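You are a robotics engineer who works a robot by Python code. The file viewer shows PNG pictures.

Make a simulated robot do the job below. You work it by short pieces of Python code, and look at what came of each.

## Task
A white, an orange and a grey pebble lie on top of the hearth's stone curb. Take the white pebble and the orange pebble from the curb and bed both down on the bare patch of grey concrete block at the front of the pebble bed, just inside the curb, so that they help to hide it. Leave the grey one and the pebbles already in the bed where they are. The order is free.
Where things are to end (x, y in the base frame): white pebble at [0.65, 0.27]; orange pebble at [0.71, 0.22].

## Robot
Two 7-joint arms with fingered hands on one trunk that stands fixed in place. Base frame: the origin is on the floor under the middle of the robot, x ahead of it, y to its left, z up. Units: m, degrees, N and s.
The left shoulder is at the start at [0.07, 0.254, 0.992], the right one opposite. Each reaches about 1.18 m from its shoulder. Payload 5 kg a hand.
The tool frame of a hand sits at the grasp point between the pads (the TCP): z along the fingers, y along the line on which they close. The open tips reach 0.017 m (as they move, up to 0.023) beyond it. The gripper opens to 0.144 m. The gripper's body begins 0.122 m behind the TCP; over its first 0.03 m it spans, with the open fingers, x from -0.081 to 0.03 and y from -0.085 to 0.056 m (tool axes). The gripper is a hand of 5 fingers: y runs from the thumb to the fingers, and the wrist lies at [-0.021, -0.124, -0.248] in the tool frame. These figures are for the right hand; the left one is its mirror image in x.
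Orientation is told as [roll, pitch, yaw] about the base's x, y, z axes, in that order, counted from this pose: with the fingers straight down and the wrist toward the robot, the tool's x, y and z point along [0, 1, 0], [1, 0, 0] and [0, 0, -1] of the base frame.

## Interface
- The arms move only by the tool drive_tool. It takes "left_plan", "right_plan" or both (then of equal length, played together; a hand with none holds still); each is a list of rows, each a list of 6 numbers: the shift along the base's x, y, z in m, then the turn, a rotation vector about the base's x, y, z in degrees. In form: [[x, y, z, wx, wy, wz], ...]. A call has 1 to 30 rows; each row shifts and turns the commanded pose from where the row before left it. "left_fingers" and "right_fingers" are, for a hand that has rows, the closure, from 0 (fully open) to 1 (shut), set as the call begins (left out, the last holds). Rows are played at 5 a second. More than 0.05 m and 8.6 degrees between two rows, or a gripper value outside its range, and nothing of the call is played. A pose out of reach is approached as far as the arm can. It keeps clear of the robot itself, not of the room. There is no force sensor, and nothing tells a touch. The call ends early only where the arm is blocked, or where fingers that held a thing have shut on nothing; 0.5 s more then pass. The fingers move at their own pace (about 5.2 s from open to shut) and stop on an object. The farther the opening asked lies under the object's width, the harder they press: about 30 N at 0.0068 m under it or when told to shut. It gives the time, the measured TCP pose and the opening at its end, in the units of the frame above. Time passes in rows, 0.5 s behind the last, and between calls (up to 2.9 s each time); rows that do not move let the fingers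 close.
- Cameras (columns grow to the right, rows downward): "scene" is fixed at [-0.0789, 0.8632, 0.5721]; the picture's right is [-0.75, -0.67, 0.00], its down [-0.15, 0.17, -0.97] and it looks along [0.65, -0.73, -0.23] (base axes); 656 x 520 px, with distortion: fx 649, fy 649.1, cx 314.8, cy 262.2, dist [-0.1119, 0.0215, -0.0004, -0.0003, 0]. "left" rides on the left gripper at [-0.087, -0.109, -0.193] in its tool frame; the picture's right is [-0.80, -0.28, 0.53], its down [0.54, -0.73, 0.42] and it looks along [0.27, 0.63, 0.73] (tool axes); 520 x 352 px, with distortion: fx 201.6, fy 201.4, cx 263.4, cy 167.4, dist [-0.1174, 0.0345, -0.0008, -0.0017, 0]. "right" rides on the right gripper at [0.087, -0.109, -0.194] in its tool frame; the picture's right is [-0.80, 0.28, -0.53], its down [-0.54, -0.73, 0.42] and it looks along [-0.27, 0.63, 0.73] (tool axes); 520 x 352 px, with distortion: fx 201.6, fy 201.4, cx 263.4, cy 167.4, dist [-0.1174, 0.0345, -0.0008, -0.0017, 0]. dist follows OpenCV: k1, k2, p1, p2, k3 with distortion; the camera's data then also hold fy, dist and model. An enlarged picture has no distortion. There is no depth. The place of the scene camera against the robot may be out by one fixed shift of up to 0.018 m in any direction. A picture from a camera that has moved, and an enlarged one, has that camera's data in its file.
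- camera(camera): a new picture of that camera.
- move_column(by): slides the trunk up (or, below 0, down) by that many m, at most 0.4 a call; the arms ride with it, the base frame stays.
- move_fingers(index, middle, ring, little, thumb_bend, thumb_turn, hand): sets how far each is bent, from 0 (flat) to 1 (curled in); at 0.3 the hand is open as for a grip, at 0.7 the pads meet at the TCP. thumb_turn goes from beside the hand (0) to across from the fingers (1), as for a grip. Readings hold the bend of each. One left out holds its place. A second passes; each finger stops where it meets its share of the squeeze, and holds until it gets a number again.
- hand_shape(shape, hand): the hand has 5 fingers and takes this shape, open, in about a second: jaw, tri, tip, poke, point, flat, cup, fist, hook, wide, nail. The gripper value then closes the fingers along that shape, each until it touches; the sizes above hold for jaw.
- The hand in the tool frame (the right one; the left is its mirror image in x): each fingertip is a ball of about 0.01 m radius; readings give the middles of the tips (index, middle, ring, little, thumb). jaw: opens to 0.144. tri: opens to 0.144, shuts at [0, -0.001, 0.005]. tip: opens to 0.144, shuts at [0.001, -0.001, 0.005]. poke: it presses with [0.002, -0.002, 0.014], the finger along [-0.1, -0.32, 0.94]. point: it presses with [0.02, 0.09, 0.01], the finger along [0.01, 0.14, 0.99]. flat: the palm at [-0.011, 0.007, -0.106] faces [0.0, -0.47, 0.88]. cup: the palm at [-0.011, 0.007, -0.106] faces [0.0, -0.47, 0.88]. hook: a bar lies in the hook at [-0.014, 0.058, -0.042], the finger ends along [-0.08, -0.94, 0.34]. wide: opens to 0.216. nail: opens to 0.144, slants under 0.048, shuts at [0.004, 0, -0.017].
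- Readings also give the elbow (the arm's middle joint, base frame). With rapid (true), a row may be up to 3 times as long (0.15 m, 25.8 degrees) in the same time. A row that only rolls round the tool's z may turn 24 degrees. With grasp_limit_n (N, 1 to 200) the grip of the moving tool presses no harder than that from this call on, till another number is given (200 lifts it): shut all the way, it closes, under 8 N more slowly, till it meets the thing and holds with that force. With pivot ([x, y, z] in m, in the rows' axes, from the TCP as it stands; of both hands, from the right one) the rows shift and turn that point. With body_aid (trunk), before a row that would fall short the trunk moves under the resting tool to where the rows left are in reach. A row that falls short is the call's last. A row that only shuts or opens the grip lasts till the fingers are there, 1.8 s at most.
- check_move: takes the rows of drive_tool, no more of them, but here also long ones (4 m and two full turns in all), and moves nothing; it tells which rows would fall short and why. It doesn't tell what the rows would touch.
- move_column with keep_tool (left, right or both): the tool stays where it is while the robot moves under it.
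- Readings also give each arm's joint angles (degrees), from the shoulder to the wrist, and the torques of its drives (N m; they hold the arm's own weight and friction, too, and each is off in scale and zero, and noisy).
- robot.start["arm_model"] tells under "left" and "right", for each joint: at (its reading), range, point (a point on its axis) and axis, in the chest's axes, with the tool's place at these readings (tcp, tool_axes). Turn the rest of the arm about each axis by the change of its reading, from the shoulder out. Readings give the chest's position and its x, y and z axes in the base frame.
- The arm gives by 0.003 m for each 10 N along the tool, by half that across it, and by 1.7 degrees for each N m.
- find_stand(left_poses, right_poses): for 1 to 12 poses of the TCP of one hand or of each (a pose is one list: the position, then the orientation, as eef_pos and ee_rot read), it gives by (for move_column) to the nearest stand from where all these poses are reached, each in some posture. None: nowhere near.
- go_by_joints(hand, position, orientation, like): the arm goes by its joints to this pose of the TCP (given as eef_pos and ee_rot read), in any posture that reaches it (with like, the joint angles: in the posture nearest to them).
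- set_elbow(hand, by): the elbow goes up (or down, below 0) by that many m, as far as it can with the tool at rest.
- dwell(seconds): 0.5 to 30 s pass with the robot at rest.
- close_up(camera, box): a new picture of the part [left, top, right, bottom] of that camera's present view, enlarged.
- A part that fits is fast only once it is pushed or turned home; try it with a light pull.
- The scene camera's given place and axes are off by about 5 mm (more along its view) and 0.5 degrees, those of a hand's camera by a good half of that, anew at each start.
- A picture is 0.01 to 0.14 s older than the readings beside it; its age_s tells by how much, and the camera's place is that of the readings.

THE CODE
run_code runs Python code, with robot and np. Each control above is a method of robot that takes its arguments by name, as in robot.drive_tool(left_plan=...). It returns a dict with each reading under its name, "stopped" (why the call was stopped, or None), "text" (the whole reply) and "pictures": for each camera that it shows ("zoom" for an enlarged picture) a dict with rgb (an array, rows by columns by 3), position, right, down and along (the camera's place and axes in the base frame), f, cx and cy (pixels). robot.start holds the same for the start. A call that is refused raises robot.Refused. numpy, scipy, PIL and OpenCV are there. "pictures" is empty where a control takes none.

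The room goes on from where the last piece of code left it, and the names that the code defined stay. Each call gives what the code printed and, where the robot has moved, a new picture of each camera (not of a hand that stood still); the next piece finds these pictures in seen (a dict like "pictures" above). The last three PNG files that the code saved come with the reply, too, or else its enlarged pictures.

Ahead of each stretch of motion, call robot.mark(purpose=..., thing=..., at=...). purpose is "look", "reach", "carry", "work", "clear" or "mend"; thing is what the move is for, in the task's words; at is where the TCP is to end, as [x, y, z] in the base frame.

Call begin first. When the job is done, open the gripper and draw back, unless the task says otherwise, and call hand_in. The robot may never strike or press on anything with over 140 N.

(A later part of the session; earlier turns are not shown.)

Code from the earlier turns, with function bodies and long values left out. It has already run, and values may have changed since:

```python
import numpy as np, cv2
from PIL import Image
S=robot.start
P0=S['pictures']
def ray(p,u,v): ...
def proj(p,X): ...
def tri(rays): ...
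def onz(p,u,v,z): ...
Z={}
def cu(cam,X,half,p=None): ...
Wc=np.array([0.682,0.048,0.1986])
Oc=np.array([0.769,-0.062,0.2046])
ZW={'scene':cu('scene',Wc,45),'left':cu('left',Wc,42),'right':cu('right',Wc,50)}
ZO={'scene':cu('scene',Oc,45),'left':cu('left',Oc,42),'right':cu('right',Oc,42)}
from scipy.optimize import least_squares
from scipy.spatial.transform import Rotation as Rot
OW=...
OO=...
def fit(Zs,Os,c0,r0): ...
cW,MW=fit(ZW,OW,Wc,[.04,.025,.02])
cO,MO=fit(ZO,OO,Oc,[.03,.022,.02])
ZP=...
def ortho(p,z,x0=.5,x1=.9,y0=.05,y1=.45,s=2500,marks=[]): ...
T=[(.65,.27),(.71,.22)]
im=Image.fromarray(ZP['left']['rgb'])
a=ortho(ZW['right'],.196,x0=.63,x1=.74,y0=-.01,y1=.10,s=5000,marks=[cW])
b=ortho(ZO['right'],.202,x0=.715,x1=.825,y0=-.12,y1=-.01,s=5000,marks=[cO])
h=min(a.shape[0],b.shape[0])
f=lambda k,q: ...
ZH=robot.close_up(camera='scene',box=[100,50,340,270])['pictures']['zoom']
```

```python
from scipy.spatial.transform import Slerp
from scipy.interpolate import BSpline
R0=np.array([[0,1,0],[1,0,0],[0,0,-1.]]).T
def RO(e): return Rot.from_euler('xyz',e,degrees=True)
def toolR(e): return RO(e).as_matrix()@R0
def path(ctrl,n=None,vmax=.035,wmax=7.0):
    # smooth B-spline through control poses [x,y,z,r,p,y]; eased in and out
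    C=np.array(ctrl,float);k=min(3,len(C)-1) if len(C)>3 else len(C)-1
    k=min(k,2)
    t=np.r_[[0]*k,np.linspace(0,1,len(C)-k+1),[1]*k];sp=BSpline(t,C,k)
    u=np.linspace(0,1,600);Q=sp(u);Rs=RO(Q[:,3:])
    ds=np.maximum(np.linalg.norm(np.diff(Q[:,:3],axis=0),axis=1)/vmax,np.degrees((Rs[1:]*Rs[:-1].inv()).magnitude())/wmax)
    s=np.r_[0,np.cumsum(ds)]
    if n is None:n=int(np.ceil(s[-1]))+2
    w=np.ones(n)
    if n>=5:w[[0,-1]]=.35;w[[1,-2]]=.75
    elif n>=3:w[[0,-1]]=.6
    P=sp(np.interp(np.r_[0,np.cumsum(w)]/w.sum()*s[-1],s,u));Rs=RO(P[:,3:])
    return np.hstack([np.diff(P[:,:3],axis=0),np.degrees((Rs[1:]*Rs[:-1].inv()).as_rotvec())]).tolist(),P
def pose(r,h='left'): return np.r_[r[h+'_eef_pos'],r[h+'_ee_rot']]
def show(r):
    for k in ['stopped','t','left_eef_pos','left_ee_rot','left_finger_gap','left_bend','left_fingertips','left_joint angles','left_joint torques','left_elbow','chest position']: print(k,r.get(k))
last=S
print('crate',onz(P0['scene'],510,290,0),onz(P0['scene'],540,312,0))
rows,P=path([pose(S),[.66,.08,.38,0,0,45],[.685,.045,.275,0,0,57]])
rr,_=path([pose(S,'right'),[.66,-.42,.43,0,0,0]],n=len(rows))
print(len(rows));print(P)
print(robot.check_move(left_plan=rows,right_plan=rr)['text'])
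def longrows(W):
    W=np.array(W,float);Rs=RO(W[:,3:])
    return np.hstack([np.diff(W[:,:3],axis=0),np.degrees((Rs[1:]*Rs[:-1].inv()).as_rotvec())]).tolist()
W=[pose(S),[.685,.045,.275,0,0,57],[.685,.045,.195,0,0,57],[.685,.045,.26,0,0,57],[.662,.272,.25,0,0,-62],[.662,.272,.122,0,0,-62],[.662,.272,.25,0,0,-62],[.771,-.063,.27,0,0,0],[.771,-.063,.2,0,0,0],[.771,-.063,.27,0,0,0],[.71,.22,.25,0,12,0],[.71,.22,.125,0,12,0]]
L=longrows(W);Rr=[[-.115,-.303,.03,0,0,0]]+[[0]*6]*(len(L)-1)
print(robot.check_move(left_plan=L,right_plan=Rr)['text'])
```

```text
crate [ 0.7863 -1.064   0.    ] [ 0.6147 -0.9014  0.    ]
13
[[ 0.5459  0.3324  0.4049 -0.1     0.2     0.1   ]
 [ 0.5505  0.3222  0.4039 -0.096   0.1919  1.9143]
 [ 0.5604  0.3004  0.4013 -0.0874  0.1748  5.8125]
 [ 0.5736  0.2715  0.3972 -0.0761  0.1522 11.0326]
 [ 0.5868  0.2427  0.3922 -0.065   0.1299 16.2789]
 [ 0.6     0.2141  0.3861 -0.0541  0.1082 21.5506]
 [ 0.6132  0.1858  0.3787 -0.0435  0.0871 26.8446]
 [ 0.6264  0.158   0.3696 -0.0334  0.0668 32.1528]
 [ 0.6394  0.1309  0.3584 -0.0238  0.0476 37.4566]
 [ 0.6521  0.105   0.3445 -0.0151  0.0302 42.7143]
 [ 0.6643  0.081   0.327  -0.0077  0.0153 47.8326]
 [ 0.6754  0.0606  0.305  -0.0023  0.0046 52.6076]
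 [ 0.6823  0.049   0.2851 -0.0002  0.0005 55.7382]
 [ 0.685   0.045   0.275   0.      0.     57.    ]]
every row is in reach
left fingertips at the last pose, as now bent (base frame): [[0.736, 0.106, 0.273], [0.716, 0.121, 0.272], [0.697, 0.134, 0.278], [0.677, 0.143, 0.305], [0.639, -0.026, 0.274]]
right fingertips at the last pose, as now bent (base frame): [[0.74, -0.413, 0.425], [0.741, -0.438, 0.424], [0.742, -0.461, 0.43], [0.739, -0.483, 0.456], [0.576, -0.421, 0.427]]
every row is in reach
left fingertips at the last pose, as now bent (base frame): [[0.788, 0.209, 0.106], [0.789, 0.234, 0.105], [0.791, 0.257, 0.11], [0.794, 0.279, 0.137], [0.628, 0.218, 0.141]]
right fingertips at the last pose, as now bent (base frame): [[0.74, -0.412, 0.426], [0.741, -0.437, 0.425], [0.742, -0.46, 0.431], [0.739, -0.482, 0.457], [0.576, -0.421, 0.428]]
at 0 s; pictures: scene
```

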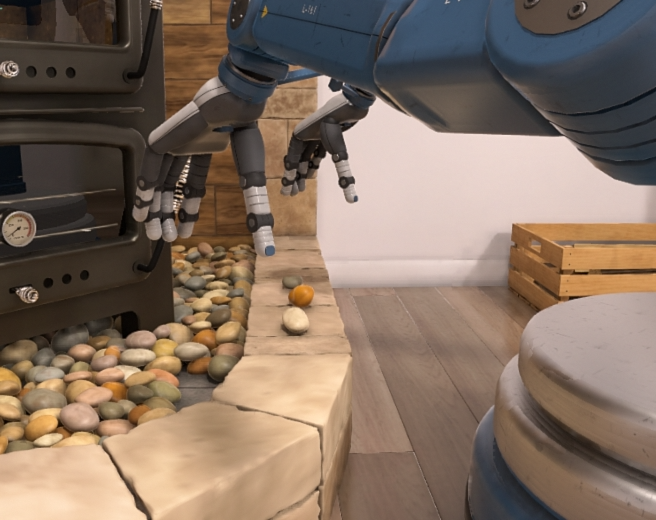

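```python
K0={'l_patchA':cu('left',[.66,.30,.12],42),'l_patchB':cu('left',[.74,.22,.12],42),'r_patch':cu('right',[.74,.2,.12],42),'l_curb':cu('left',[.68,.1,.18],70),'r_curb':cu('right',[.70,.04,.18],110),
    's_hand':robot.close_up(camera='scene',box=[125,150,290,270])['pictures']['zoom'],'s_rhand':robot.close_up(camera='scene',box=[270,130,375,213])['pictures']['zoom']}
robot.mark(purpose='reach',thing='white pebble',at=[.685,.045,.195])
r=robot.hand_shape(shape='tri',hand='left');show(r)
r=robot.drive_tool(left_plan=rows,right_plan=rr,left_fingers=0.5);show(r);last=r
print(r['text'])
```

```text
stopped None
t 0.9
left_eef_pos [0.5457, 0.3319, 0.4047]
left_ee_rot [-0.1, 0.2, 0.2]
left_finger_gap 0.1435
left_bend [0.3, 0.3, 0.93, 0.93, 0.31, 0.97]
left_fingertips [[-0.0133, 0.0816, 0.0049], [0.0129, 0.0818, 0.0062], [0.036, -0.0094, -0.0745], [0.0524, -0.0124, -0.0804], [0.0003, -0.083, 0.0029]]
left_joint angles [-12.5, 33.3, -7.8, 122.8, 15.7, -67.5, 25.2]
left_joint torques [14.97, 14.08, 8.24, 14.29, -0.84, 1.93, 0.09]
left_elbow [0.0198, 0.504, 0.5987]
chest position [0.004, 0.0012, 0.9909]
stopped None
t 5.0
left_eef_pos [0.6852, 0.0432, 0.2787]
left_ee_rot [0.3, -0.3, 57.1]
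left_finger_gap 0.0717
left_bend [0.5, 0.5, 0.95, 0.96, 0.5, 1.0]
left_fingertips [[-0.0122, 0.0457, 0.0061], [0.0123, 0.0465, 0.0057], [0.0348, -0.0099, -0.0789], [0.0513, -0.012, -0.0879], [0.0001, -0.0469, 0.0046]]
left_joint angles [20.6, -1.6, -40.7, 73.2, -25.1, -93.9, 95.0]
left_joint torques [33.13, -12.39, 1.98, 14.03, -2.46, -0.48, 0.06]
left_elbow [0.2577, 0.2196, 0.5628]
chest position [0.0049, -0.0013, 0.9907]
t: 5.0
left_eef_pos: [0.6852, 0.0432, 0.2787]
left_ee_rot: [0.3, -0.3, 57.1]
left_finger_gap: 0.0717
left_shape: tri
left_bend: [0.5, 0.5, 0.95, 0.96, 0.5, 1.0]
left_fingertips: [[-0.0122, 0.0457, 0.0061], [0.0123, 0.0465, 0.0057], [0.0348, -0.0099, -0.0789], [0.0513, -0.012, -0.0879], [0.0001, -0.0469, 0.0046]]
left_joint angles: [20.6, -1.6, -40.7, 73.2, -25.1, -93.9, 95.0]
left_joint torques: [33.13, -12.39, 1.98, 14.03, -2.46, -0.48, 0.06]
left_elbow: [0.2577, 0.2196, 0.5628]
right_eef_pos: [0.6587, -0.4228, 0.4303]
right_ee_rot: [0.1, 0.0, 0.1]
right_finger_gap: 0.144
right_shape: jaw
right_bend: [0.3, 0.3, 0.3, 0.3, 0.3, 0.97]
right_fingertips: [[0.0089, 0.0813, 0.0047], [-0.0161, 0.0828, 0.0063], [-0.0393, 0.0825, -0.0005], [-0.0596, 0.0798, -0.0266], [-0.0003, -0.0836, 0.003]]
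right_joint angles: [2.1, 41.5, -9.3, 107.8, 29.4, -64.0, 20.6]
right_joint torques: [16.47, 28.1, 13.05, 11.6, -1.84, 1.9, 0.36]
right_elbow: [0.115, -0.5589, 0.6393]
left joints allow a turn about the tool's z of: [240.0, -20.0]
right joints allow a turn about the tool's z of: [140.0, -200.0]
trunk travel left (down, up): [-0.089, 0.851]
chest position: [0.0049, -0.0013, 0.9907]
chest axes: [[1.0, 0.0, -0.0042], [0.0, 1.0, 0.0021], [0.0042, -0.0021, 1.0]]
at 5 s; pictures: scene, right, left, 034_zoom.png, 035_zoom.png, 036_zoom.png
```

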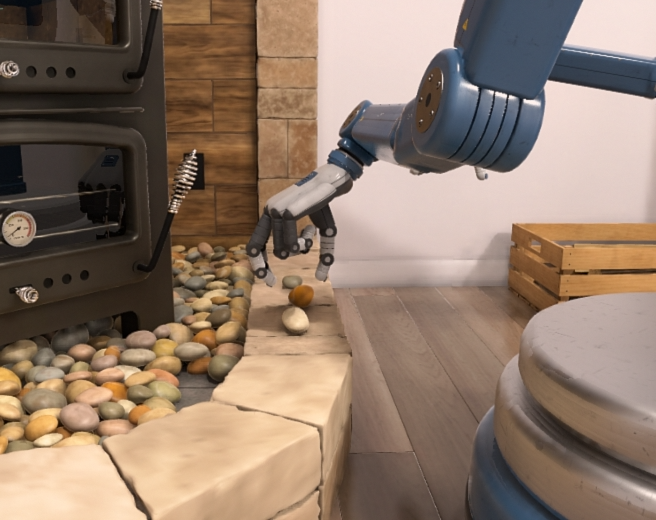

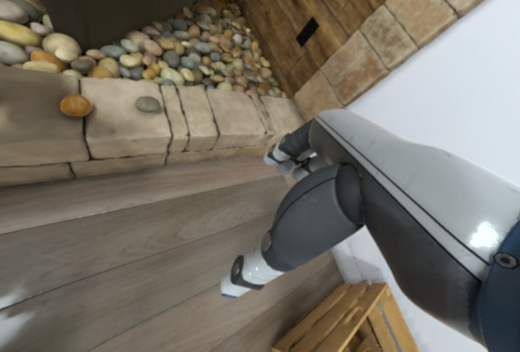

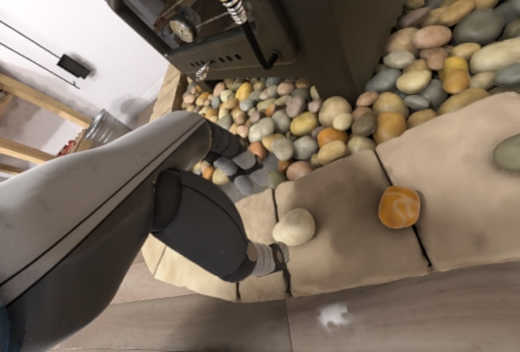

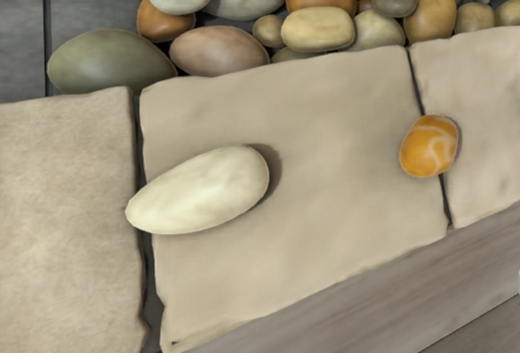

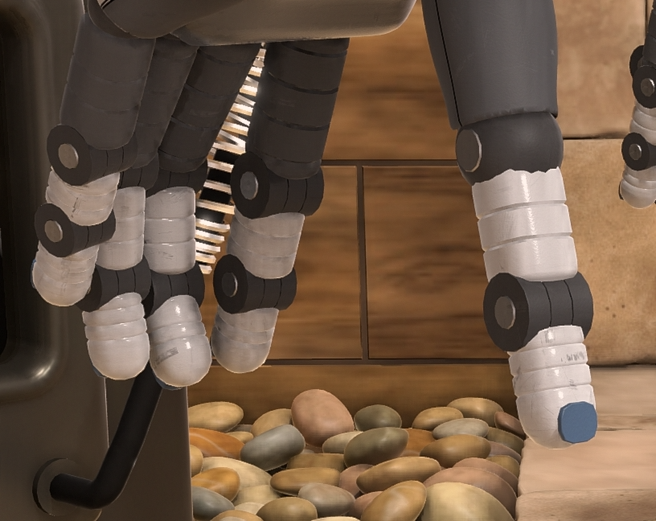

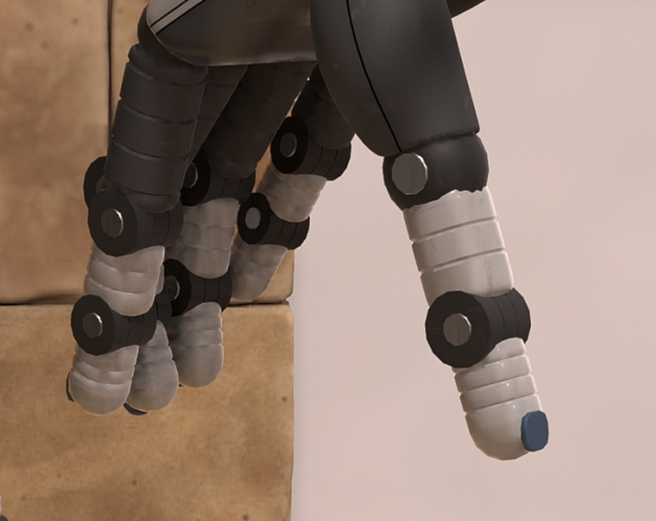

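```python
P1=dict(seen)
ZW['left1']=cu('left',cW,50,P1['left']);ZO['left1']=cu('left',cO,50,P1['left']);ZO['right1']=cu('right',cO,42,P1['right'])
ZH1=robot.close_up(camera='scene',box=[205,195,390,342])['pictures']['zoom']
Image.fromarray(np.vstack([ZW['left1']['rgb'],ZO['left1']['rgb']])).save('a.png')
Image.fromarray(ZO['right1']['rgb']).save('b.png')
im=cv2.resize(ZH1['rgb'],None,fx=2,fy=2,interpolation=cv2.INTER_CUBIC)
p=pose(last);tips=p[:3]+np.array(last['left_fingertips'])@toolR(p[3:]).T
for q in proj(ZH1,tips): cv2.circle(im,(int(q[0]*2),int(q[1]*2)),4,(255,0,0),-1)
print(proj(ZH1,tips)*2, ZW['left1']['rgb'].shape)
Image.fromarray(im).save('c.png')
```

```text
[[493.8804 602.5531]
 [511.1373 625.2818]
 [755.05   296.0084]
 [781.6305 271.0618]
 [858.5153 585.6237]] (353, 520, 3)
at 5 s; pictures: a.png, b.png, c.png
```

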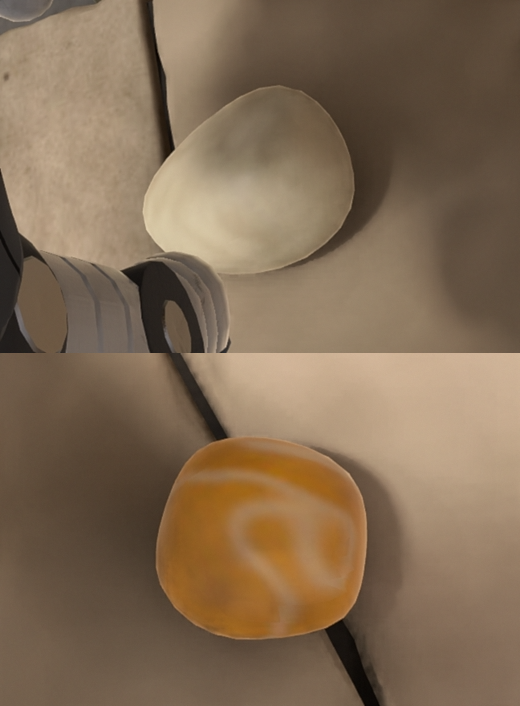

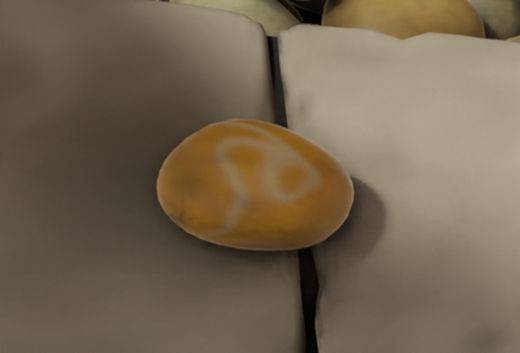

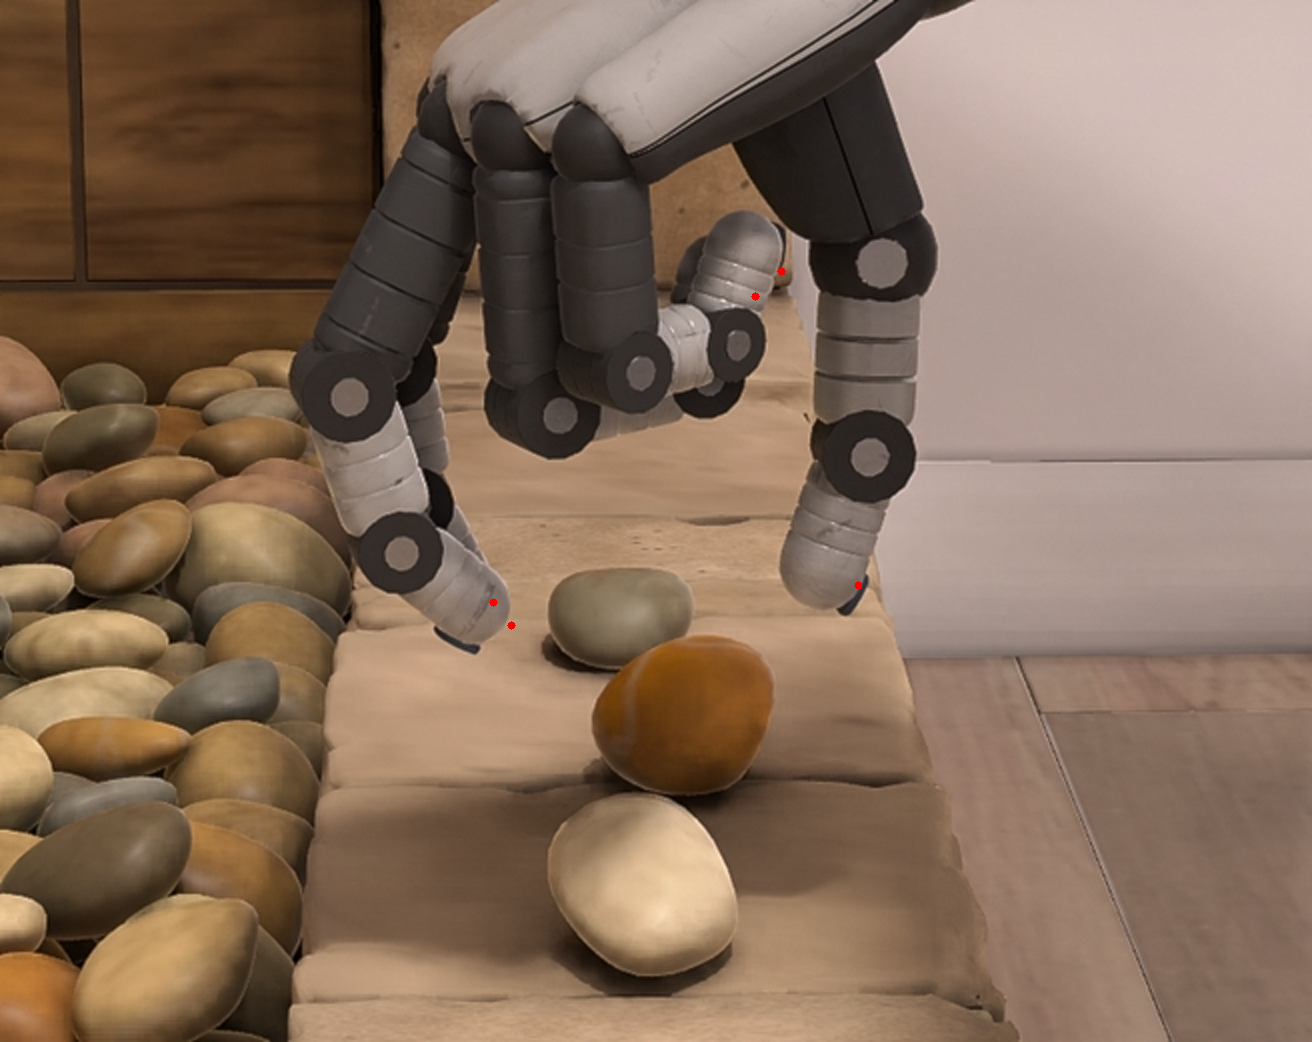

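```python
OW['left1']=[(143,210),(150,180),(180,145),(215,113),(250,92),(277,86),(305,93),(330,118),(348,152),(355,187),(347,217),(322,247),(285,267),(240,274),(150,235)]
OO['left1']=[(x,y-353) for x,y in [(156,555),(162,515),(180,472),(205,445),(240,436),(290,441),(330,457),(355,482),(366,520),(365,570),(355,608),(328,628),(280,638),(230,638),(190,622),(165,592)]]
OO['right1']=[(156,187),(165,158),(195,132),(235,119),(280,126),(320,146),(347,173),(354,195),(345,222),(318,244),(275,251),(225,246),(185,231),(163,208)]
ZT=cu('left',p[:3],75,P1['left'])
im=cv2.resize(ZT['rgb'],None,fx=2,fy=2,interpolation=cv2.INTER_CUBIC)
for q,t in zip(proj(ZT,tips),tips): 
    cv2.circle(im,(int(q[0]*2),int(q[1]*2)),int(2*ZT['f']*.01/((t-ZT['position'])@ZT['along'])),(255,0,0),1)
Image.fromarray(im).save('a.png')
def tipsof(r,h='left'):
    p=pose(r,h);return p[:3]+np.array(r[h+'_fingertips'])@toolR(p[3:]).T
def corr(pic,c):
    A=np.stack([pic['right'],pic['down'],pic['along']],1);B=A@Rot.from_rotvec(c[3:]).as_matrix()
    q=dict(pic);q['position']=pic['position']+A@c[:3];q['right'],q['down'],q['along']=B.T;return q
known=[('scene',K0['s_hand'],(554,409),tipsof(S)[4]),('scene',K0['s_hand'],(240,345),tipsof(S)[0]),('scene',K0['s_hand'],(181,357),tipsof(S)[1]),('scene',K0['s_hand'],(119,349),tipsof(S)[2]),('scene',K0['s_hand'],(61,278),tipsof(S)[3]),
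 ('scene',K0['s_rhand'],(504,424),tipsof(S,'right')[4]),('scene',K0['s_rhand'],(100,386),tipsof(S,'right')[0]),
 ('scene',ZH1,(411,283.5),tips[4]),('scene',ZH1,(237,303),tips[1])]
feats={'A':[('left',Z['l'],(306,52)),('right',Z['r'],(136,170)),('scene',Z['s'],(317,248))]}
def camof(k): return 'scene' if k.startswith('scene') else 'left' if k.startswith('left') else 'right'
# pebble as support function: cubic + quadratic polynomial on the sphere
import itertools
mon=[m for d in (3,4) for m in itertools.combinations_with_replacement(range(3),d)]
def basis(N): return np.stack([np.prod(N[:,list(m)],axis=1) for m in mon],1)
from scipy.interpolate import splprep,splev
def tangents(pic,pts,n=36):
    P=np.array(pts+[pts[0]],float);tck,_=splprep(P.T,s=0,per=True);Q=np.array(splev(np.linspace(0,1,400),tck)).T
    D=np.c_[(Q[:,0]-pic['cx'])/pic['f'],(Q[:,1]-pic['cy'])/pic['f'],np.ones(len(Q))];D/=np.linalg.norm(D,axis=1)[:,None]
    i=np.linspace(1,397,n).astype(int);N=np.cross(D[i-1],D[i+1]);N/=np.linalg.norm(N,axis=1)[:,None]
    N*=-np.sign(N@D.mean(0))[:,None];return N
g=np.random.default_rng(0).normal(size=(1500,3));g/=np.linalg.norm(g,axis=1)[:,None]
Bg=basis(g);low=np.c_[g,np.stack([g[:,i]*g[:,j] for i in range(3) for j in range(i,3)],1)]
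Hreg=np.linalg.qr(Bg-low@np.linalg.lstsq(low,Bg,rcond=None)[0],mode='r')/np.sqrt(len(g))
def peb(Zs,TN,C):
    Ns=[];hs=[]
    for k in TN:
        q=corr(Zs[k],C[camof(k)]);N=TN[k]@np.stack([q['right'],q['down'],q['along']]);Ns.append(N);hs.append(N@q['position'])
    N=np.vstack(Ns);h=np.concatenate(hs);A=np.vstack([basis(N),Hreg*2.0]);b=np.r_[h,np.zeros(len(Hreg))]
    w=np.linalg.lstsq(A,b,rcond=None)[0];return w,A@w-b
def BA():
    TW={k:tangents(ZW[k],OW[k]) for k in OW};TO={k:tangents(ZO[k],OO[k]) for k in OO}
    def un(x): return dict(zip(['scene','left','right'],x.reshape(3,6)))
    def res(x):
        C=un(x);out=[peb(ZW,TW,C)[1]/.002,peb(ZO,TO,C)[1]/.002]
        for c,pic,q,X in known:
            o,d=ray(corr(pic,C[c]),*q);out.append(np.cross(X-o,d)/.001)
        for f in feats.values():
            R=[ray(corr(pic,C[c]),*q) for c,pic,q in f];X,_=tri(R)
            out+= [np.cross(X-o,d)/.0015 for o,d in R]
        out.append(x/np.r_[[.008]*3,[.007]*3,[.002]*3,[.004]*3,[.002]*3,[.004]*3]);return np.concatenate(out)
    s=least_squares(res,np.zeros(18),x_scale=.003,diff_step=None);C=un(s.x);print('cost',s.cost,C)
    return C,peb(ZW,TW,C),peb(ZO,TO,C)
C,(wW,eW),(wO,eO)=BA()
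def sup(w,n):
    n=np.array(n,float);n/=np.linalg.norm(n);H=lambda v:np.linalg.norm(v)*(basis((v/np.linalg.norm(v))[None])@w)[0]
    return np.array([(H(n+1e-5*e)-H(n-1e-5*e))/2e-5 for e in np.eye(3)])
from scipy.spatial import ConvexHull
def com(V):
    h=ConvexHull(V);c=V.mean(0);T=V[h.simplices]-c;v=np.abs(np.linalg.det(T))/6;return c+(T.sum(1)/4*v[:,None]).sum(0)/v.sum(),v.sum()
VW=np.array([sup(wW,n) for n in g]);VO=np.array([sup(wO,n) for n in g])
for nm,w,e,V in [('W',wW,eW,VW),('O',wO,eO,VO)]:
    print(nm,'rms',e.std(),'com',com(V),'top',sup(w,[0,0,1]),'bot',sup(w,[0,0,-1]))
    for a in range(0,360,30): print(a,sup(w,[np.cos(np.radians(a)),np.sin(np.radians(a)),0]))
print(tri([ray(corr(pic,C[c]),*q) for c,pic,q in feats['A']]))
```

```text
cost 15.721599942314052 {'scene': array([ 0.007 ,  0.0097,  0.0138,  0.0034,  0.0017, -0.0071]), 'left': array([ 0.0025, -0.0014,  0.002 , -0.0002,  0.0033,  0.0034]), 'right': array([ 0.0011,  0.0004, -0.0003, -0.001 ,  0.0016,  0.0014])}
W rms 0.00034806749632673777 com (array([0.6836, 0.0438, 0.1936]), np.float64(6.579921768092123e-05)) top [0.6867 0.0419 0.2146] bot [0.6786 0.0448 0.1732]
0 [0.7158 0.04   0.2009]
30 [0.7136 0.0468 0.1998]
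60 [0.6944 0.0647 0.194 ]
90 [0.6669 0.0729 0.189 ]
120 [0.66   0.0718 0.1901]
150 [0.6567 0.0679 0.1931]
180 [0.6536 0.0555 0.1915]
210 [0.6587 0.0381 0.1875]
240 [0.678 0.019 0.188]
270 [0.6948 0.0136 0.1927]
300 [0.7006 0.0153 0.1966]
330 [0.7117 0.027  0.1989]
O rms 0.00031952820353181973 com (array([ 0.7718, -0.0662,  0.197 ]), np.float64(6.0351110604786105e-05)) top [ 0.7677 -0.0699  0.2199] bot [ 0.7763 -0.0674  0.174 ]
0 [ 0.8006 -0.0665  0.1869]
30 [ 0.7975 -0.0555  0.1917]
60 [ 0.7898 -0.0476  0.1952]
90 [ 0.7753 -0.0443  0.1962]
120 [ 0.7538 -0.05    0.1976]
150 [ 0.7453 -0.0574  0.2   ]
180 [ 0.7441 -0.063   0.202 ]
210 [ 0.7482 -0.0774  0.2037]
240 [ 0.756  -0.0857  0.2047]
270 [ 0.7672 -0.0882  0.2017]
300 [ 0.7883 -0.0824  0.1938]
330 [ 0.7991 -0.0725  0.1869]
(array([0.7227, 0.1303, 0.1741]), [np.float64(0.0017732243500587642), np.float64(0.0014194473789068385), np.float64(0.00042726923626843286)])
at 5 s; pictures: a.png
```

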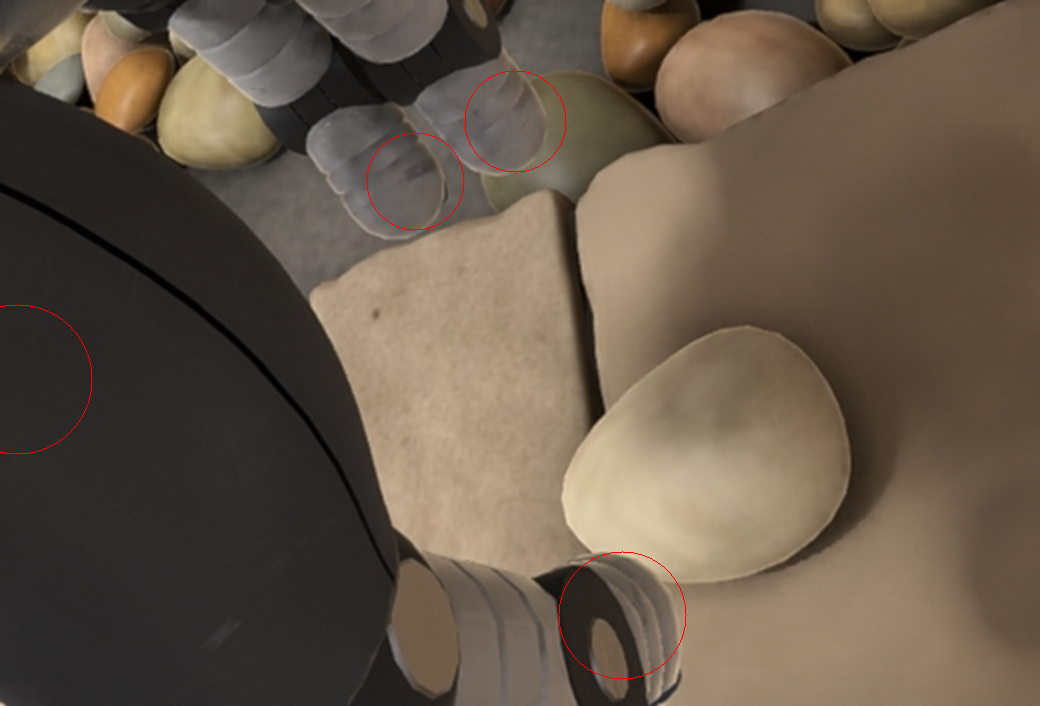

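```python
known+=[('left',ZT,(496,125),tips[0]),('left',ZT,(395,188),tips[1])]
feats['dot']=[('left',ZT,(187.5,157)),('left',ZP['left'],(364,70.5))]
known[-2]=('left',ZT,(247.8,62.3),tips[0]);known[-1]=('left',ZT,(197.3,93.8),tips[1])
C,(wW,eW),(wO,eO)=BA()
VW=np.array([sup(wW,n) for n in g]);VO=np.array([sup(wO,n) for n in g])
for nm,w,e,V in [('W',wW,eW,VW),('O',wO,eO,VO)]:
    print(nm,'rms',e.std(),'com',com(V),'top',sup(w,[0,0,1]),'bot',sup(w,[0,0,-1]))
for a in [45,57,70,225,237,250]: print(a,sup(wW,[np.cos(np.radians(a)),np.sin(np.radians(a)),0]))
for k in feats: print(k,tri([ray(corr(pic,C[c]),*q) for c,pic,q in feats[k]]))
def contacts(V,P,rad=.0105):
    E=ConvexHull(V).equations;R=toolR(P[3:]);out=[]
    for nm,x,sg,z in [('index',-.012,1,.006),('middle',.012,1,.006),('thumb',0,-1,.0045)]:
        for y in np.arange(.06,0,-.0002):
            X=P[:3]+R@[x,sg*y,z];d=E[:,:3]@X+E[:,3]
            if d.max()<rad: print('  ',nm,round(sg*y,4),'normal(tool)',(R.T@E[d.argmax(),:3]).round(2));break
cw=com(VW)[0]
for yaw in [50,57,62]:
  for z in [.193,.196]:
    print(yaw,z);contacts(VW,np.r_[cw[:2],z,0,0,yaw])
```

```text
cost 16.053960992577007 {'scene': array([ 0.007 ,  0.0094,  0.0134,  0.0031,  0.0018, -0.0077]), 'left': array([ 0.0029, -0.001 ,  0.0022,  0.    ,  0.0036,  0.0024]), 'right': array([ 0.0012,  0.0006, -0.0002, -0.0011,  0.0018,  0.0012])}
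W rms 0.0003489198870536647 com (array([0.6837, 0.0434, 0.1933]), np.float64(6.547112671176108e-05)) top [0.6872 0.0408 0.2143] bot [0.6788 0.0444 0.173 ]
O rms 0.0003193415962540115 com (array([ 0.7718, -0.0665,  0.1969]), np.float64(6.059354393127513e-05)) top [ 0.7672 -0.0697  0.2199] bot [ 0.7763 -0.0677  0.1738]
45 [0.7071 0.0548 0.1969]
57 [0.6973 0.0626 0.1943]
70 [0.6839 0.0693 0.1914]
225 [0.6668 0.0273 0.1866]
237 [0.6756 0.0201 0.1873]
250 [0.6852 0.0153 0.1888]
A (array([0.7227, 0.1301, 0.1738]), [np.float64(0.001698746260904492), np.float64(0.0014252305969875156), np.float64(0.00040402736258673527)])
dot (array([0.6658, 0.1595, 0.1799]), [np.float64(8.608485988540057e-05), np.float64(8.608485988550492e-05)])
50 0.193
   index 0.0316 normal(tool) [-0.17  0.85  0.5 ]
   middle 0.0314 normal(tool) [0.17 0.97 0.2 ]
   thumb -0.0338 normal(tool) [ 0.06 -1.   -0.06]
50 0.196
   index 0.0328 normal(tool) [-0.19  0.93  0.31]
   middle 0.032 normal(tool) [0.17 0.97 0.2 ]
   thumb -0.0334 normal(tool) [ 0.03 -0.98 -0.21]
57 0.193
   index 0.0308 normal(tool) [-0.2   0.89  0.41]
   middle 0.0322 normal(tool) [0.11 0.95 0.28]
   thumb -0.034 normal(tool) [ 0.03 -1.   -0.09]
57 0.196
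   index 0.032 normal(tool) [-0.2   0.93  0.32]
   middle 0.0328 normal(tool) [ 0.16  0.99 -0.  ]
   thumb -0.0336 normal(tool) [ 0.1  -0.98 -0.16]
62 0.193
   index 0.0306 normal(tool) [-0.28  0.87  0.41]
   middle 0.0328 normal(tool) [0.07 0.97 0.21]
   thumb -0.0342 normal(tool) [ 0.12 -0.99 -0.09]
62 0.196
   index 0.0318 normal(tool) [-0.22  0.93  0.28]
   middle 0.0334 normal(tool) [ 0.07  1.   -0.  ]
   thumb -0.0338 normal(tool) [ 0.12 -0.99 -0.1 ]
at 5 s; pictures: none, as the robot has not moved
```

```python
robot.mark(purpose='reach',thing='white pebble',at=[.6835,.043,.195])
rows,_=path([pose(last),[.6835,.043,.1957,0,0,53]],n=6)
last=robot.drive_tool(left_plan=rows);show(last)
z1=robot.close_up(camera='scene',box=[235,255,355,350])['pictures']['zoom']
z2=robot.close_up(camera='left',box=[190,160,340,262])['pictures']['zoom']
```

```text
stopped None
t 6.5
left_eef_pos [0.6836, 0.0426, 0.1938]
left_ee_rot [0.0, 0.1, 52.8]
left_finger_gap 0.0718
left_bend [0.5, 0.5, 0.95, 0.96, 0.5, 1.0]
left_fingertips [[-0.0117, 0.0447, 0.0057], [0.0123, 0.0465, 0.0057], [0.0348, -0.0099, -0.0789], [0.0513, -0.012, -0.0879], [0.0001, -0.0469, 0.0046]]
left_joint angles [21.8, -0.9, -45.4, 61.8, -22.2, -82.5, 99.7]
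left_joint torques [30.52, -10.12, 2.15, 12.7, -1.86, -0.38, 0.03]
left_elbow [0.2673, 0.2209, 0.5657]
chest position [0.0045, -0.0013, 0.9912]
at 6 s; pictures: scene, left, 046_zoom.png, 047_zoom.png
```

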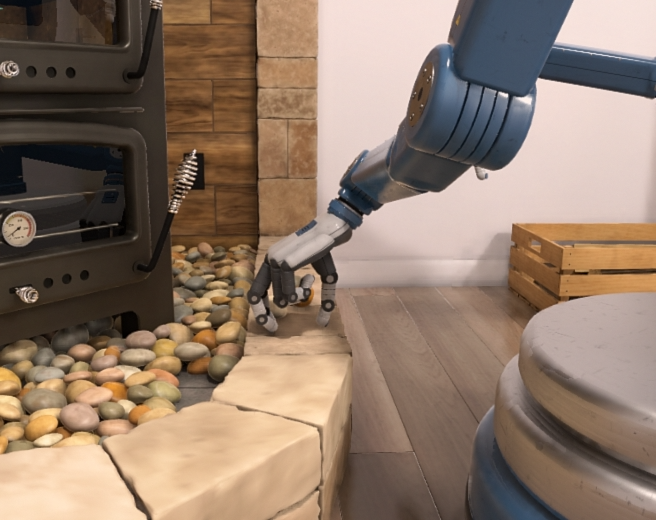

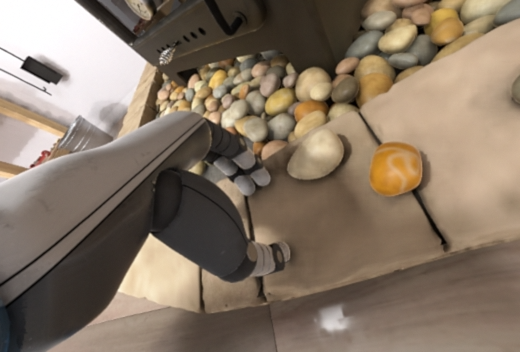

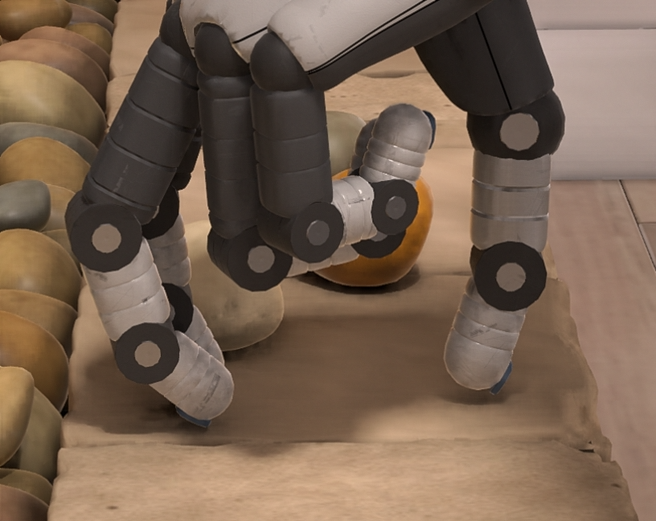

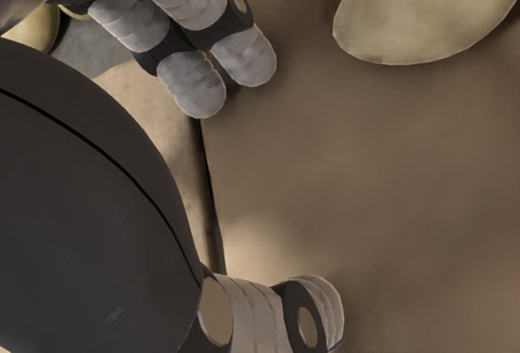

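```python
P2=dict(seen)
c_l=robot.camera(camera='left');c_r=robot.camera(camera='right');print(c_l['text'][:200])
P2['left']=c_l['pictures']['left'];P2['right']=c_r['pictures']['right']
X,e=tri([ray(corr(P2['left'],C['left']),316,155),ray(corr(z1,C['scene']),220,285)]);print(X,e)
ZW2={'left':cu('left',X,55,P2['left']),'right':cu('right',X,50,P2['right']),'scene':cu('scene',X,55,P2['scene'])}
# hand profile from the side view
p=pose(last);R=toolR(p[3:])
def ontool(pic,u,v,x,p):
    R=toolR(p[3:]);o,d=ray(pic,u,v);o=R.T@(o-p[:3]);d=R.T@d;return o+d*(x-o[0])/d[0]
zs=corr(z1,C['scene'])
for n,u,v,x in [('ringPIP',260,259,.048),('ringPIPbottom',260,290,.048),('litPIP',317,233,.066),('litDIP',395,207,.063),('midPIP',106,239,.024),('midDIP',148,354,.023),('midtip',205,392,.012),('thMCP',520,131,.012),('thIP',512,277,.012),('thtip',477,358,0)]:
    print(n,ontool(zs,u,v,x,p))
Vt=(VW-p[:3])@R;print('old pebble in tool',Vt.min(0),Vt.max(0))
```

```text
taken
[0.7662 0.0148 0.194 ] [np.float64(0.0009244798719982415), np.float64(0.0009244798719984379)]
ringPIP [ 0.048   0.0317 -0.0481]
ringPIPbottom [ 0.048   0.0318 -0.0381]
litPIP [ 0.066   0.0167 -0.061 ]
litDIP [ 0.063  -0.0082 -0.0672]
midPIP [ 0.024   0.0772 -0.0499]
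midDIP [ 0.023   0.0643 -0.0108]
midtip [0.012  0.0447 0.0068]
thMCP [ 0.012  -0.0587 -0.076 ]
thIP [ 0.012  -0.0566 -0.0267]
thtip [ 0.     -0.0477  0.0045]
old pebble in tool [-0.0321 -0.0229 -0.0205] [0.0369 0.0243 0.0208]
at 6 s; pictures: 051_zoom.png, 052_zoom.png, 053_zoom.png
```

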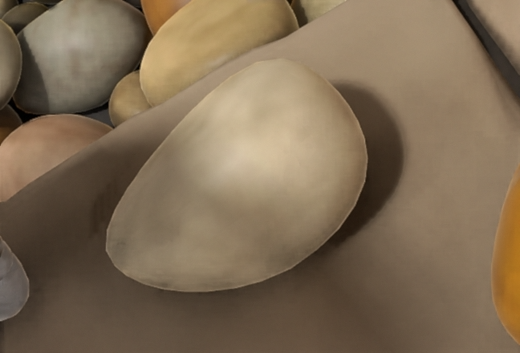

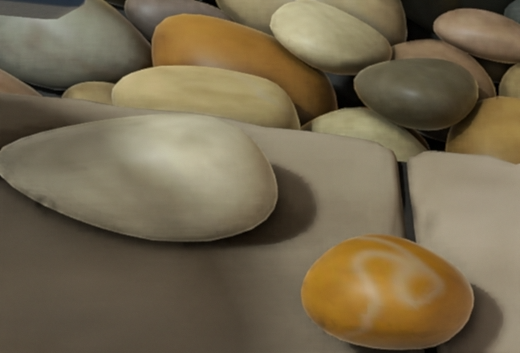

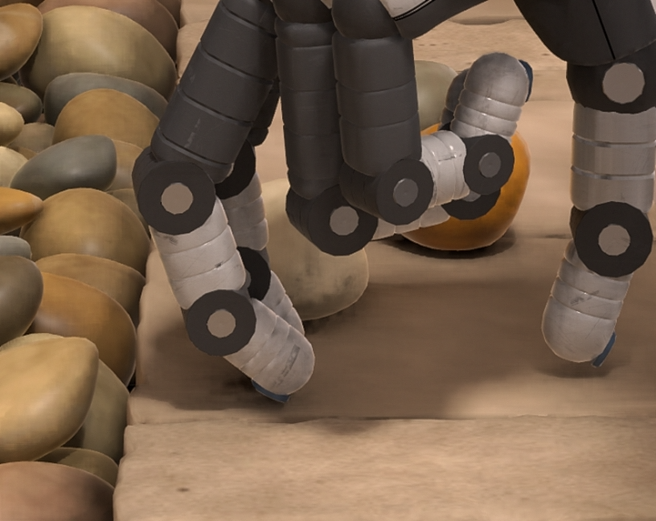

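```python
OW2={'left':[(106,243),(113,213),(140,173),(180,123),(220,83),(255,62),(283,58),(315,73),(345,100),(363,135),(367,168),(357,203),(330,240),(290,270),(240,288),(190,292),(145,284),(115,266)],
'right':[(-2,160),(8,144),(50,127),(110,116),(170,112),(220,118),(250,138),(272,168),(277,198),(265,222),(230,238),(180,242),(120,235),(60,213),(15,187)]}
def refit(w,c0,Zs,Os,X0,full=False):
    Ns=[];hs=[]
    for k in Os:
        q=corr(Zs[k],C[camof(k)]);N=tangents(Zs[k],Os[k])@np.stack([q['right'],q['down'],q['along']]);Ns.append(N);hs.append(N@q['position'])
    N=np.vstack(Ns);h=np.concatenate(hs)
    def res(x):
        Rm=Rot.from_rotvec(x[3:]).as_matrix();Nb=N@Rm
        return np.r_[basis(Nb)@w-Nb@c0+N@x[:3]-h,x[3:5]*(.001 if full else .02)]
    s=least_squares(res,np.r_[X0,0,0,0]);print('pos',s.x[:3],'rot',np.degrees(s.x[3:]),'rms',s.fun.std());return s.x
xw=refit(wW,cw,ZW2,OW2,X);refit(wW,cw,ZW2,OW2,X,True)
VW2=(VW-cw)@Rot.from_rotvec(xw[3:]).as_matrix().T+xw[:3]
for yaw in [35,45,55,65]:
    print(yaw);contacts(VW2,np.r_[xw[:2],xw[2]+.002,0,0,yaw])
ZO['left2']=cu('left',com(VO)[0],55,P2['left'])
im=ZO['left2']['rgb'].copy();q=proj(corr(ZO['left2'],C['left']),VO);cv2.polylines(im,[cv2.convexHull(q.astype('i4'))],True,(255,0,0),1);Image.fromarray(im).save('a.png')
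im=ZW2['scene']['rgb'].copy();q=proj(corr(ZW2['scene'],C['scene']),VW2);cv2.polylines(im,[cv2.convexHull(q.astype('i4'))],True,(255,0,0),1);Image.fromarray(im).save('b.png')
print(robot.check_move(left_plan=longrows([pose(last),[.70,.04,.245,0,0,53],[xw[0],xw[1],.245,0,0,53],[xw[0],xw[1],.195,0,0,53]]))['text'])
```

```text
pos [0.7672 0.0178 0.1904] rot [ 1.6308 -0.8717  2.9118] rms 0.0006220206088668869
pos [0.7673 0.0179 0.1902] rot [ 2.6178 -1.6858  2.9053] rms 0.0006136099270930585
35
   index 0.0348 normal(tool) [-0.06  0.9   0.42]
   middle 0.0308 normal(tool) [0.36 0.89 0.27]
   thumb -0.0336 normal(tool) [-0.11 -0.98 -0.13]
45
   index 0.0332 normal(tool) [-0.13  0.92  0.36]
   middle 0.031 normal(tool) [0.28 0.94 0.19]
   thumb -0.0332 normal(tool) [-0.04 -0.99 -0.14]
55
   index 0.0322 normal(tool) [-0.21  0.93  0.31]
   middle 0.032 normal(tool) [0.13 0.98 0.17]
   thumb -0.0332 normal(tool) [ 0.02 -0.99 -0.13]
65
   index 0.0312 normal(tool) [-0.28  0.9   0.32]
   middle 0.0332 normal(tool) [0.06 0.98 0.18]
   thumb -0.0338 normal(tool) [ 0.12 -0.99 -0.06]
every row is in reach
left fingertips at the last pose, as now bent (base frame): [[0.803, 0.047, 0.19], [0.784, 0.063, 0.191], [0.733, 0.032, 0.275], [0.718, 0.04, 0.284], [0.738, -0.019, 0.192]]
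at 6 s; pictures: scene, a.png, b.png
```

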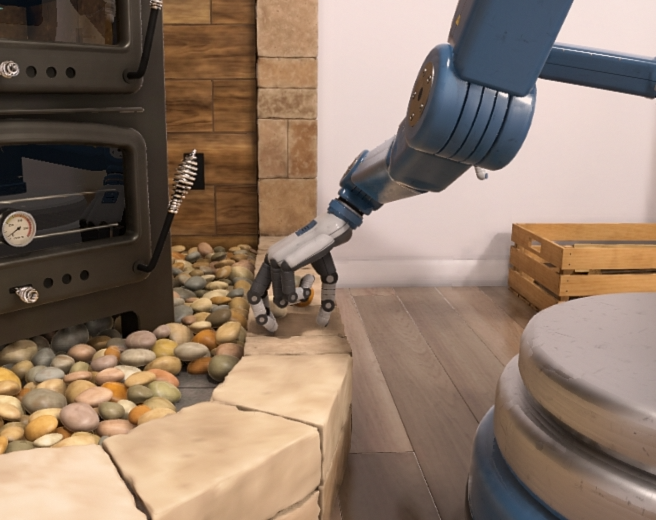

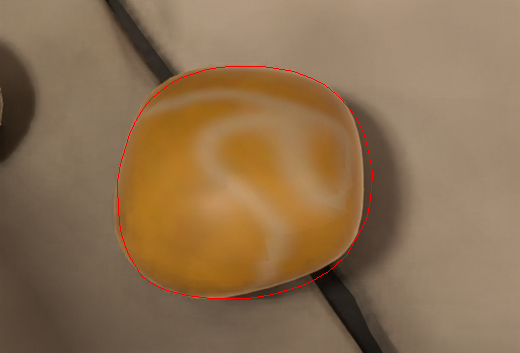

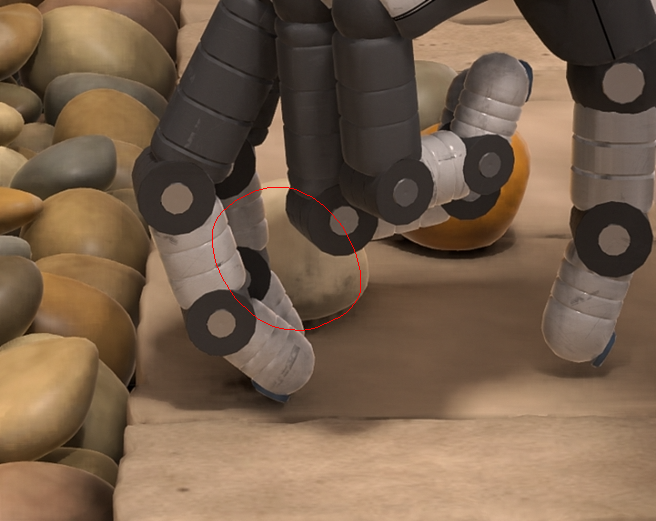

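```python
VW2=VW2+np.array([.7665,.015,.1935])-xw[:3]
rows,P=path([pose(last),[.705,.055,.225,0,0,53],[.757,.022,.22,0,0,54],[.7662,.0148,.1955,0,0,54]],n=8)
E=ConvexHull(VW2).equations;EO=ConvexHull(VO).equations;ft=np.array(last['left_fingertips'])[[0,1,4]]
cl=[]
for q in P:
    t=q[:3]+ft@toolR(q[3:]).T;cl.append([((t@e[:,:3].T+e[:,3]).max(1)-.0105).min() for e in (E,EO)])
print(np.array(cl).T)
assert np.min(cl)>.007
robot.mark(purpose='mend',thing='white pebble',at=[.7662,.0148,.1955])
last=robot.drive_tool(left_plan=rows);show(last)
z1=robot.close_up(camera='scene',box=[220,245,340,340])['pictures']['zoom']
z2=robot.close_up(camera='left',box=[190,160,340,262])['pictures']['zoom']
```

```text
[[0.0256 0.0252 0.0263 0.0284 0.0247 0.018  0.0119 0.0103 0.0113]
 [0.0997 0.0977 0.0924 0.0819 0.0664 0.0488 0.0327 0.0237 0.0211]]
stopped None
t 8.5
left_eef_pos [0.766, 0.0159, 0.1959]
left_ee_rot [-0.1, 0.0, 53.8]
left_finger_gap 0.0721
left_bend [0.5, 0.5, 0.95, 0.96, 0.5, 1.0]
left_fingertips [[-0.0128, 0.0468, 0.0058], [0.0123, 0.0465, 0.0057], [0.0348, -0.0099, -0.0789], [0.0513, -0.012, -0.0879], [0.0001, -0.0469, 0.0046]]
left_joint angles [38.8, -6.3, -60.9, 37.1, -5.1, -74.8, 108.6]
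left_joint torques [39.63, -11.5, 3.8, 9.37, -2.06, -1.06, 0.1]
left_elbow [0.3704, 0.1721, 0.6419]
chest position [0.0052, -0.0022, 0.9917]
at 9 s; pictures: scene, left, 058_zoom.png, 059_zoom.png
```

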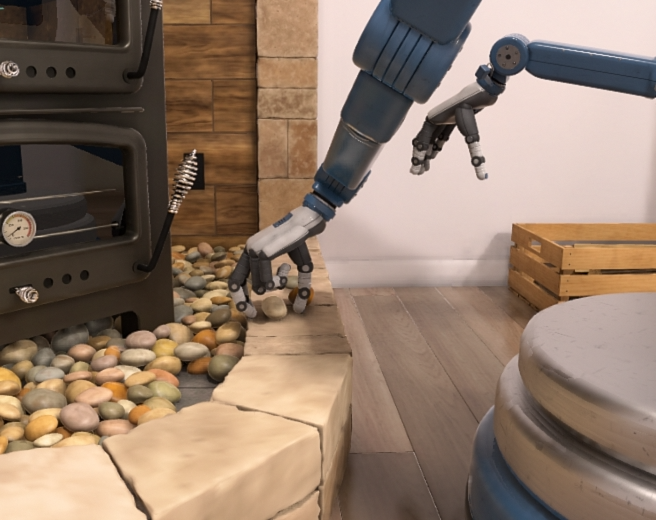

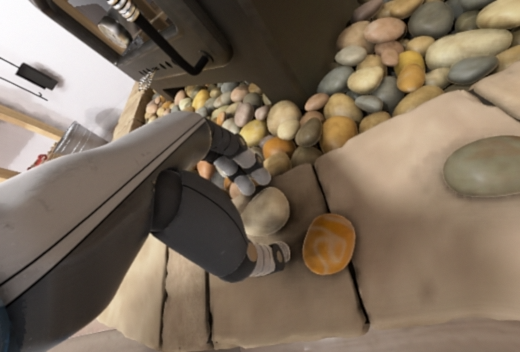

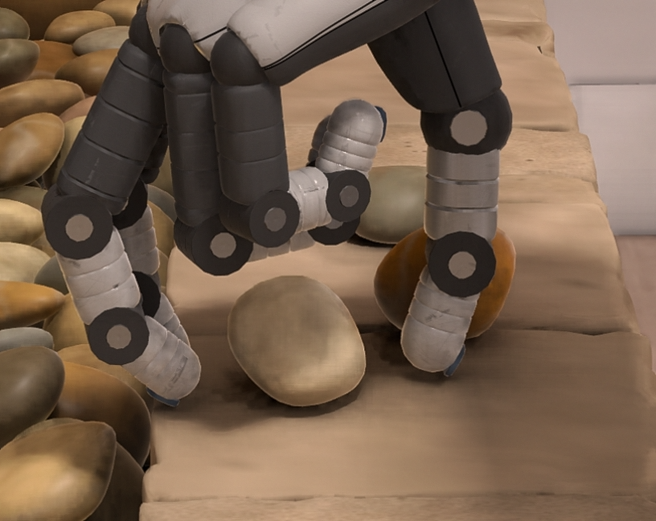

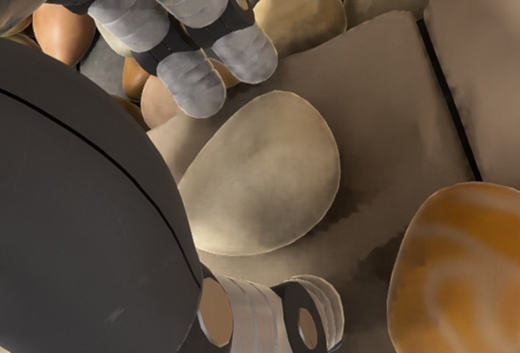

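```python
ZO['left3']=cu('left',com(VO)[0],60,seen['left']);P3=dict(seen)
robot.mark(purpose='reach',thing='white pebble',at=[.7662,.0148,.1955])
last=robot.drive_tool(left_plan=[[0]*6],left_fingers=1.0,grasp_limit_n=15);show(last)
z1=robot.close_up(camera='scene',box=[220,245,340,340])['pictures']['zoom']
z2=robot.close_up(camera='left',box=[190,160,340,262])['pictures']['zoom']
```

```text
stopped None
t 10.9
left_eef_pos [0.766, 0.016, 0.1963]
left_ee_rot [-0.2, 0.3, 53.9]
left_finger_gap 0.0352
left_bend [0.6, 0.61, 0.98, 1.0, 0.59, 1.0]
left_fingertips [[-0.012, 0.027, 0.0063], [0.0125, 0.0274, 0.0067], [0.0352, -0.0101, -0.0857], [0.0508, -0.0114, -0.0941], [-0.0001, -0.032, 0.0062]]
left_joint angles [38.7, -6.2, -60.8, 37.5, -5.0, -74.8, 108.5]
left_joint torques [39.18, -11.12, 3.24, 8.37, -2.04, -0.98, -0.04]
left_elbow [0.3726, 0.1726, 0.6413]
chest position [0.0051, -0.0022, 0.9916]
at 11 s; pictures: scene, left, 061_zoom.png, 063_zoom.png, 064_zoom.png
```

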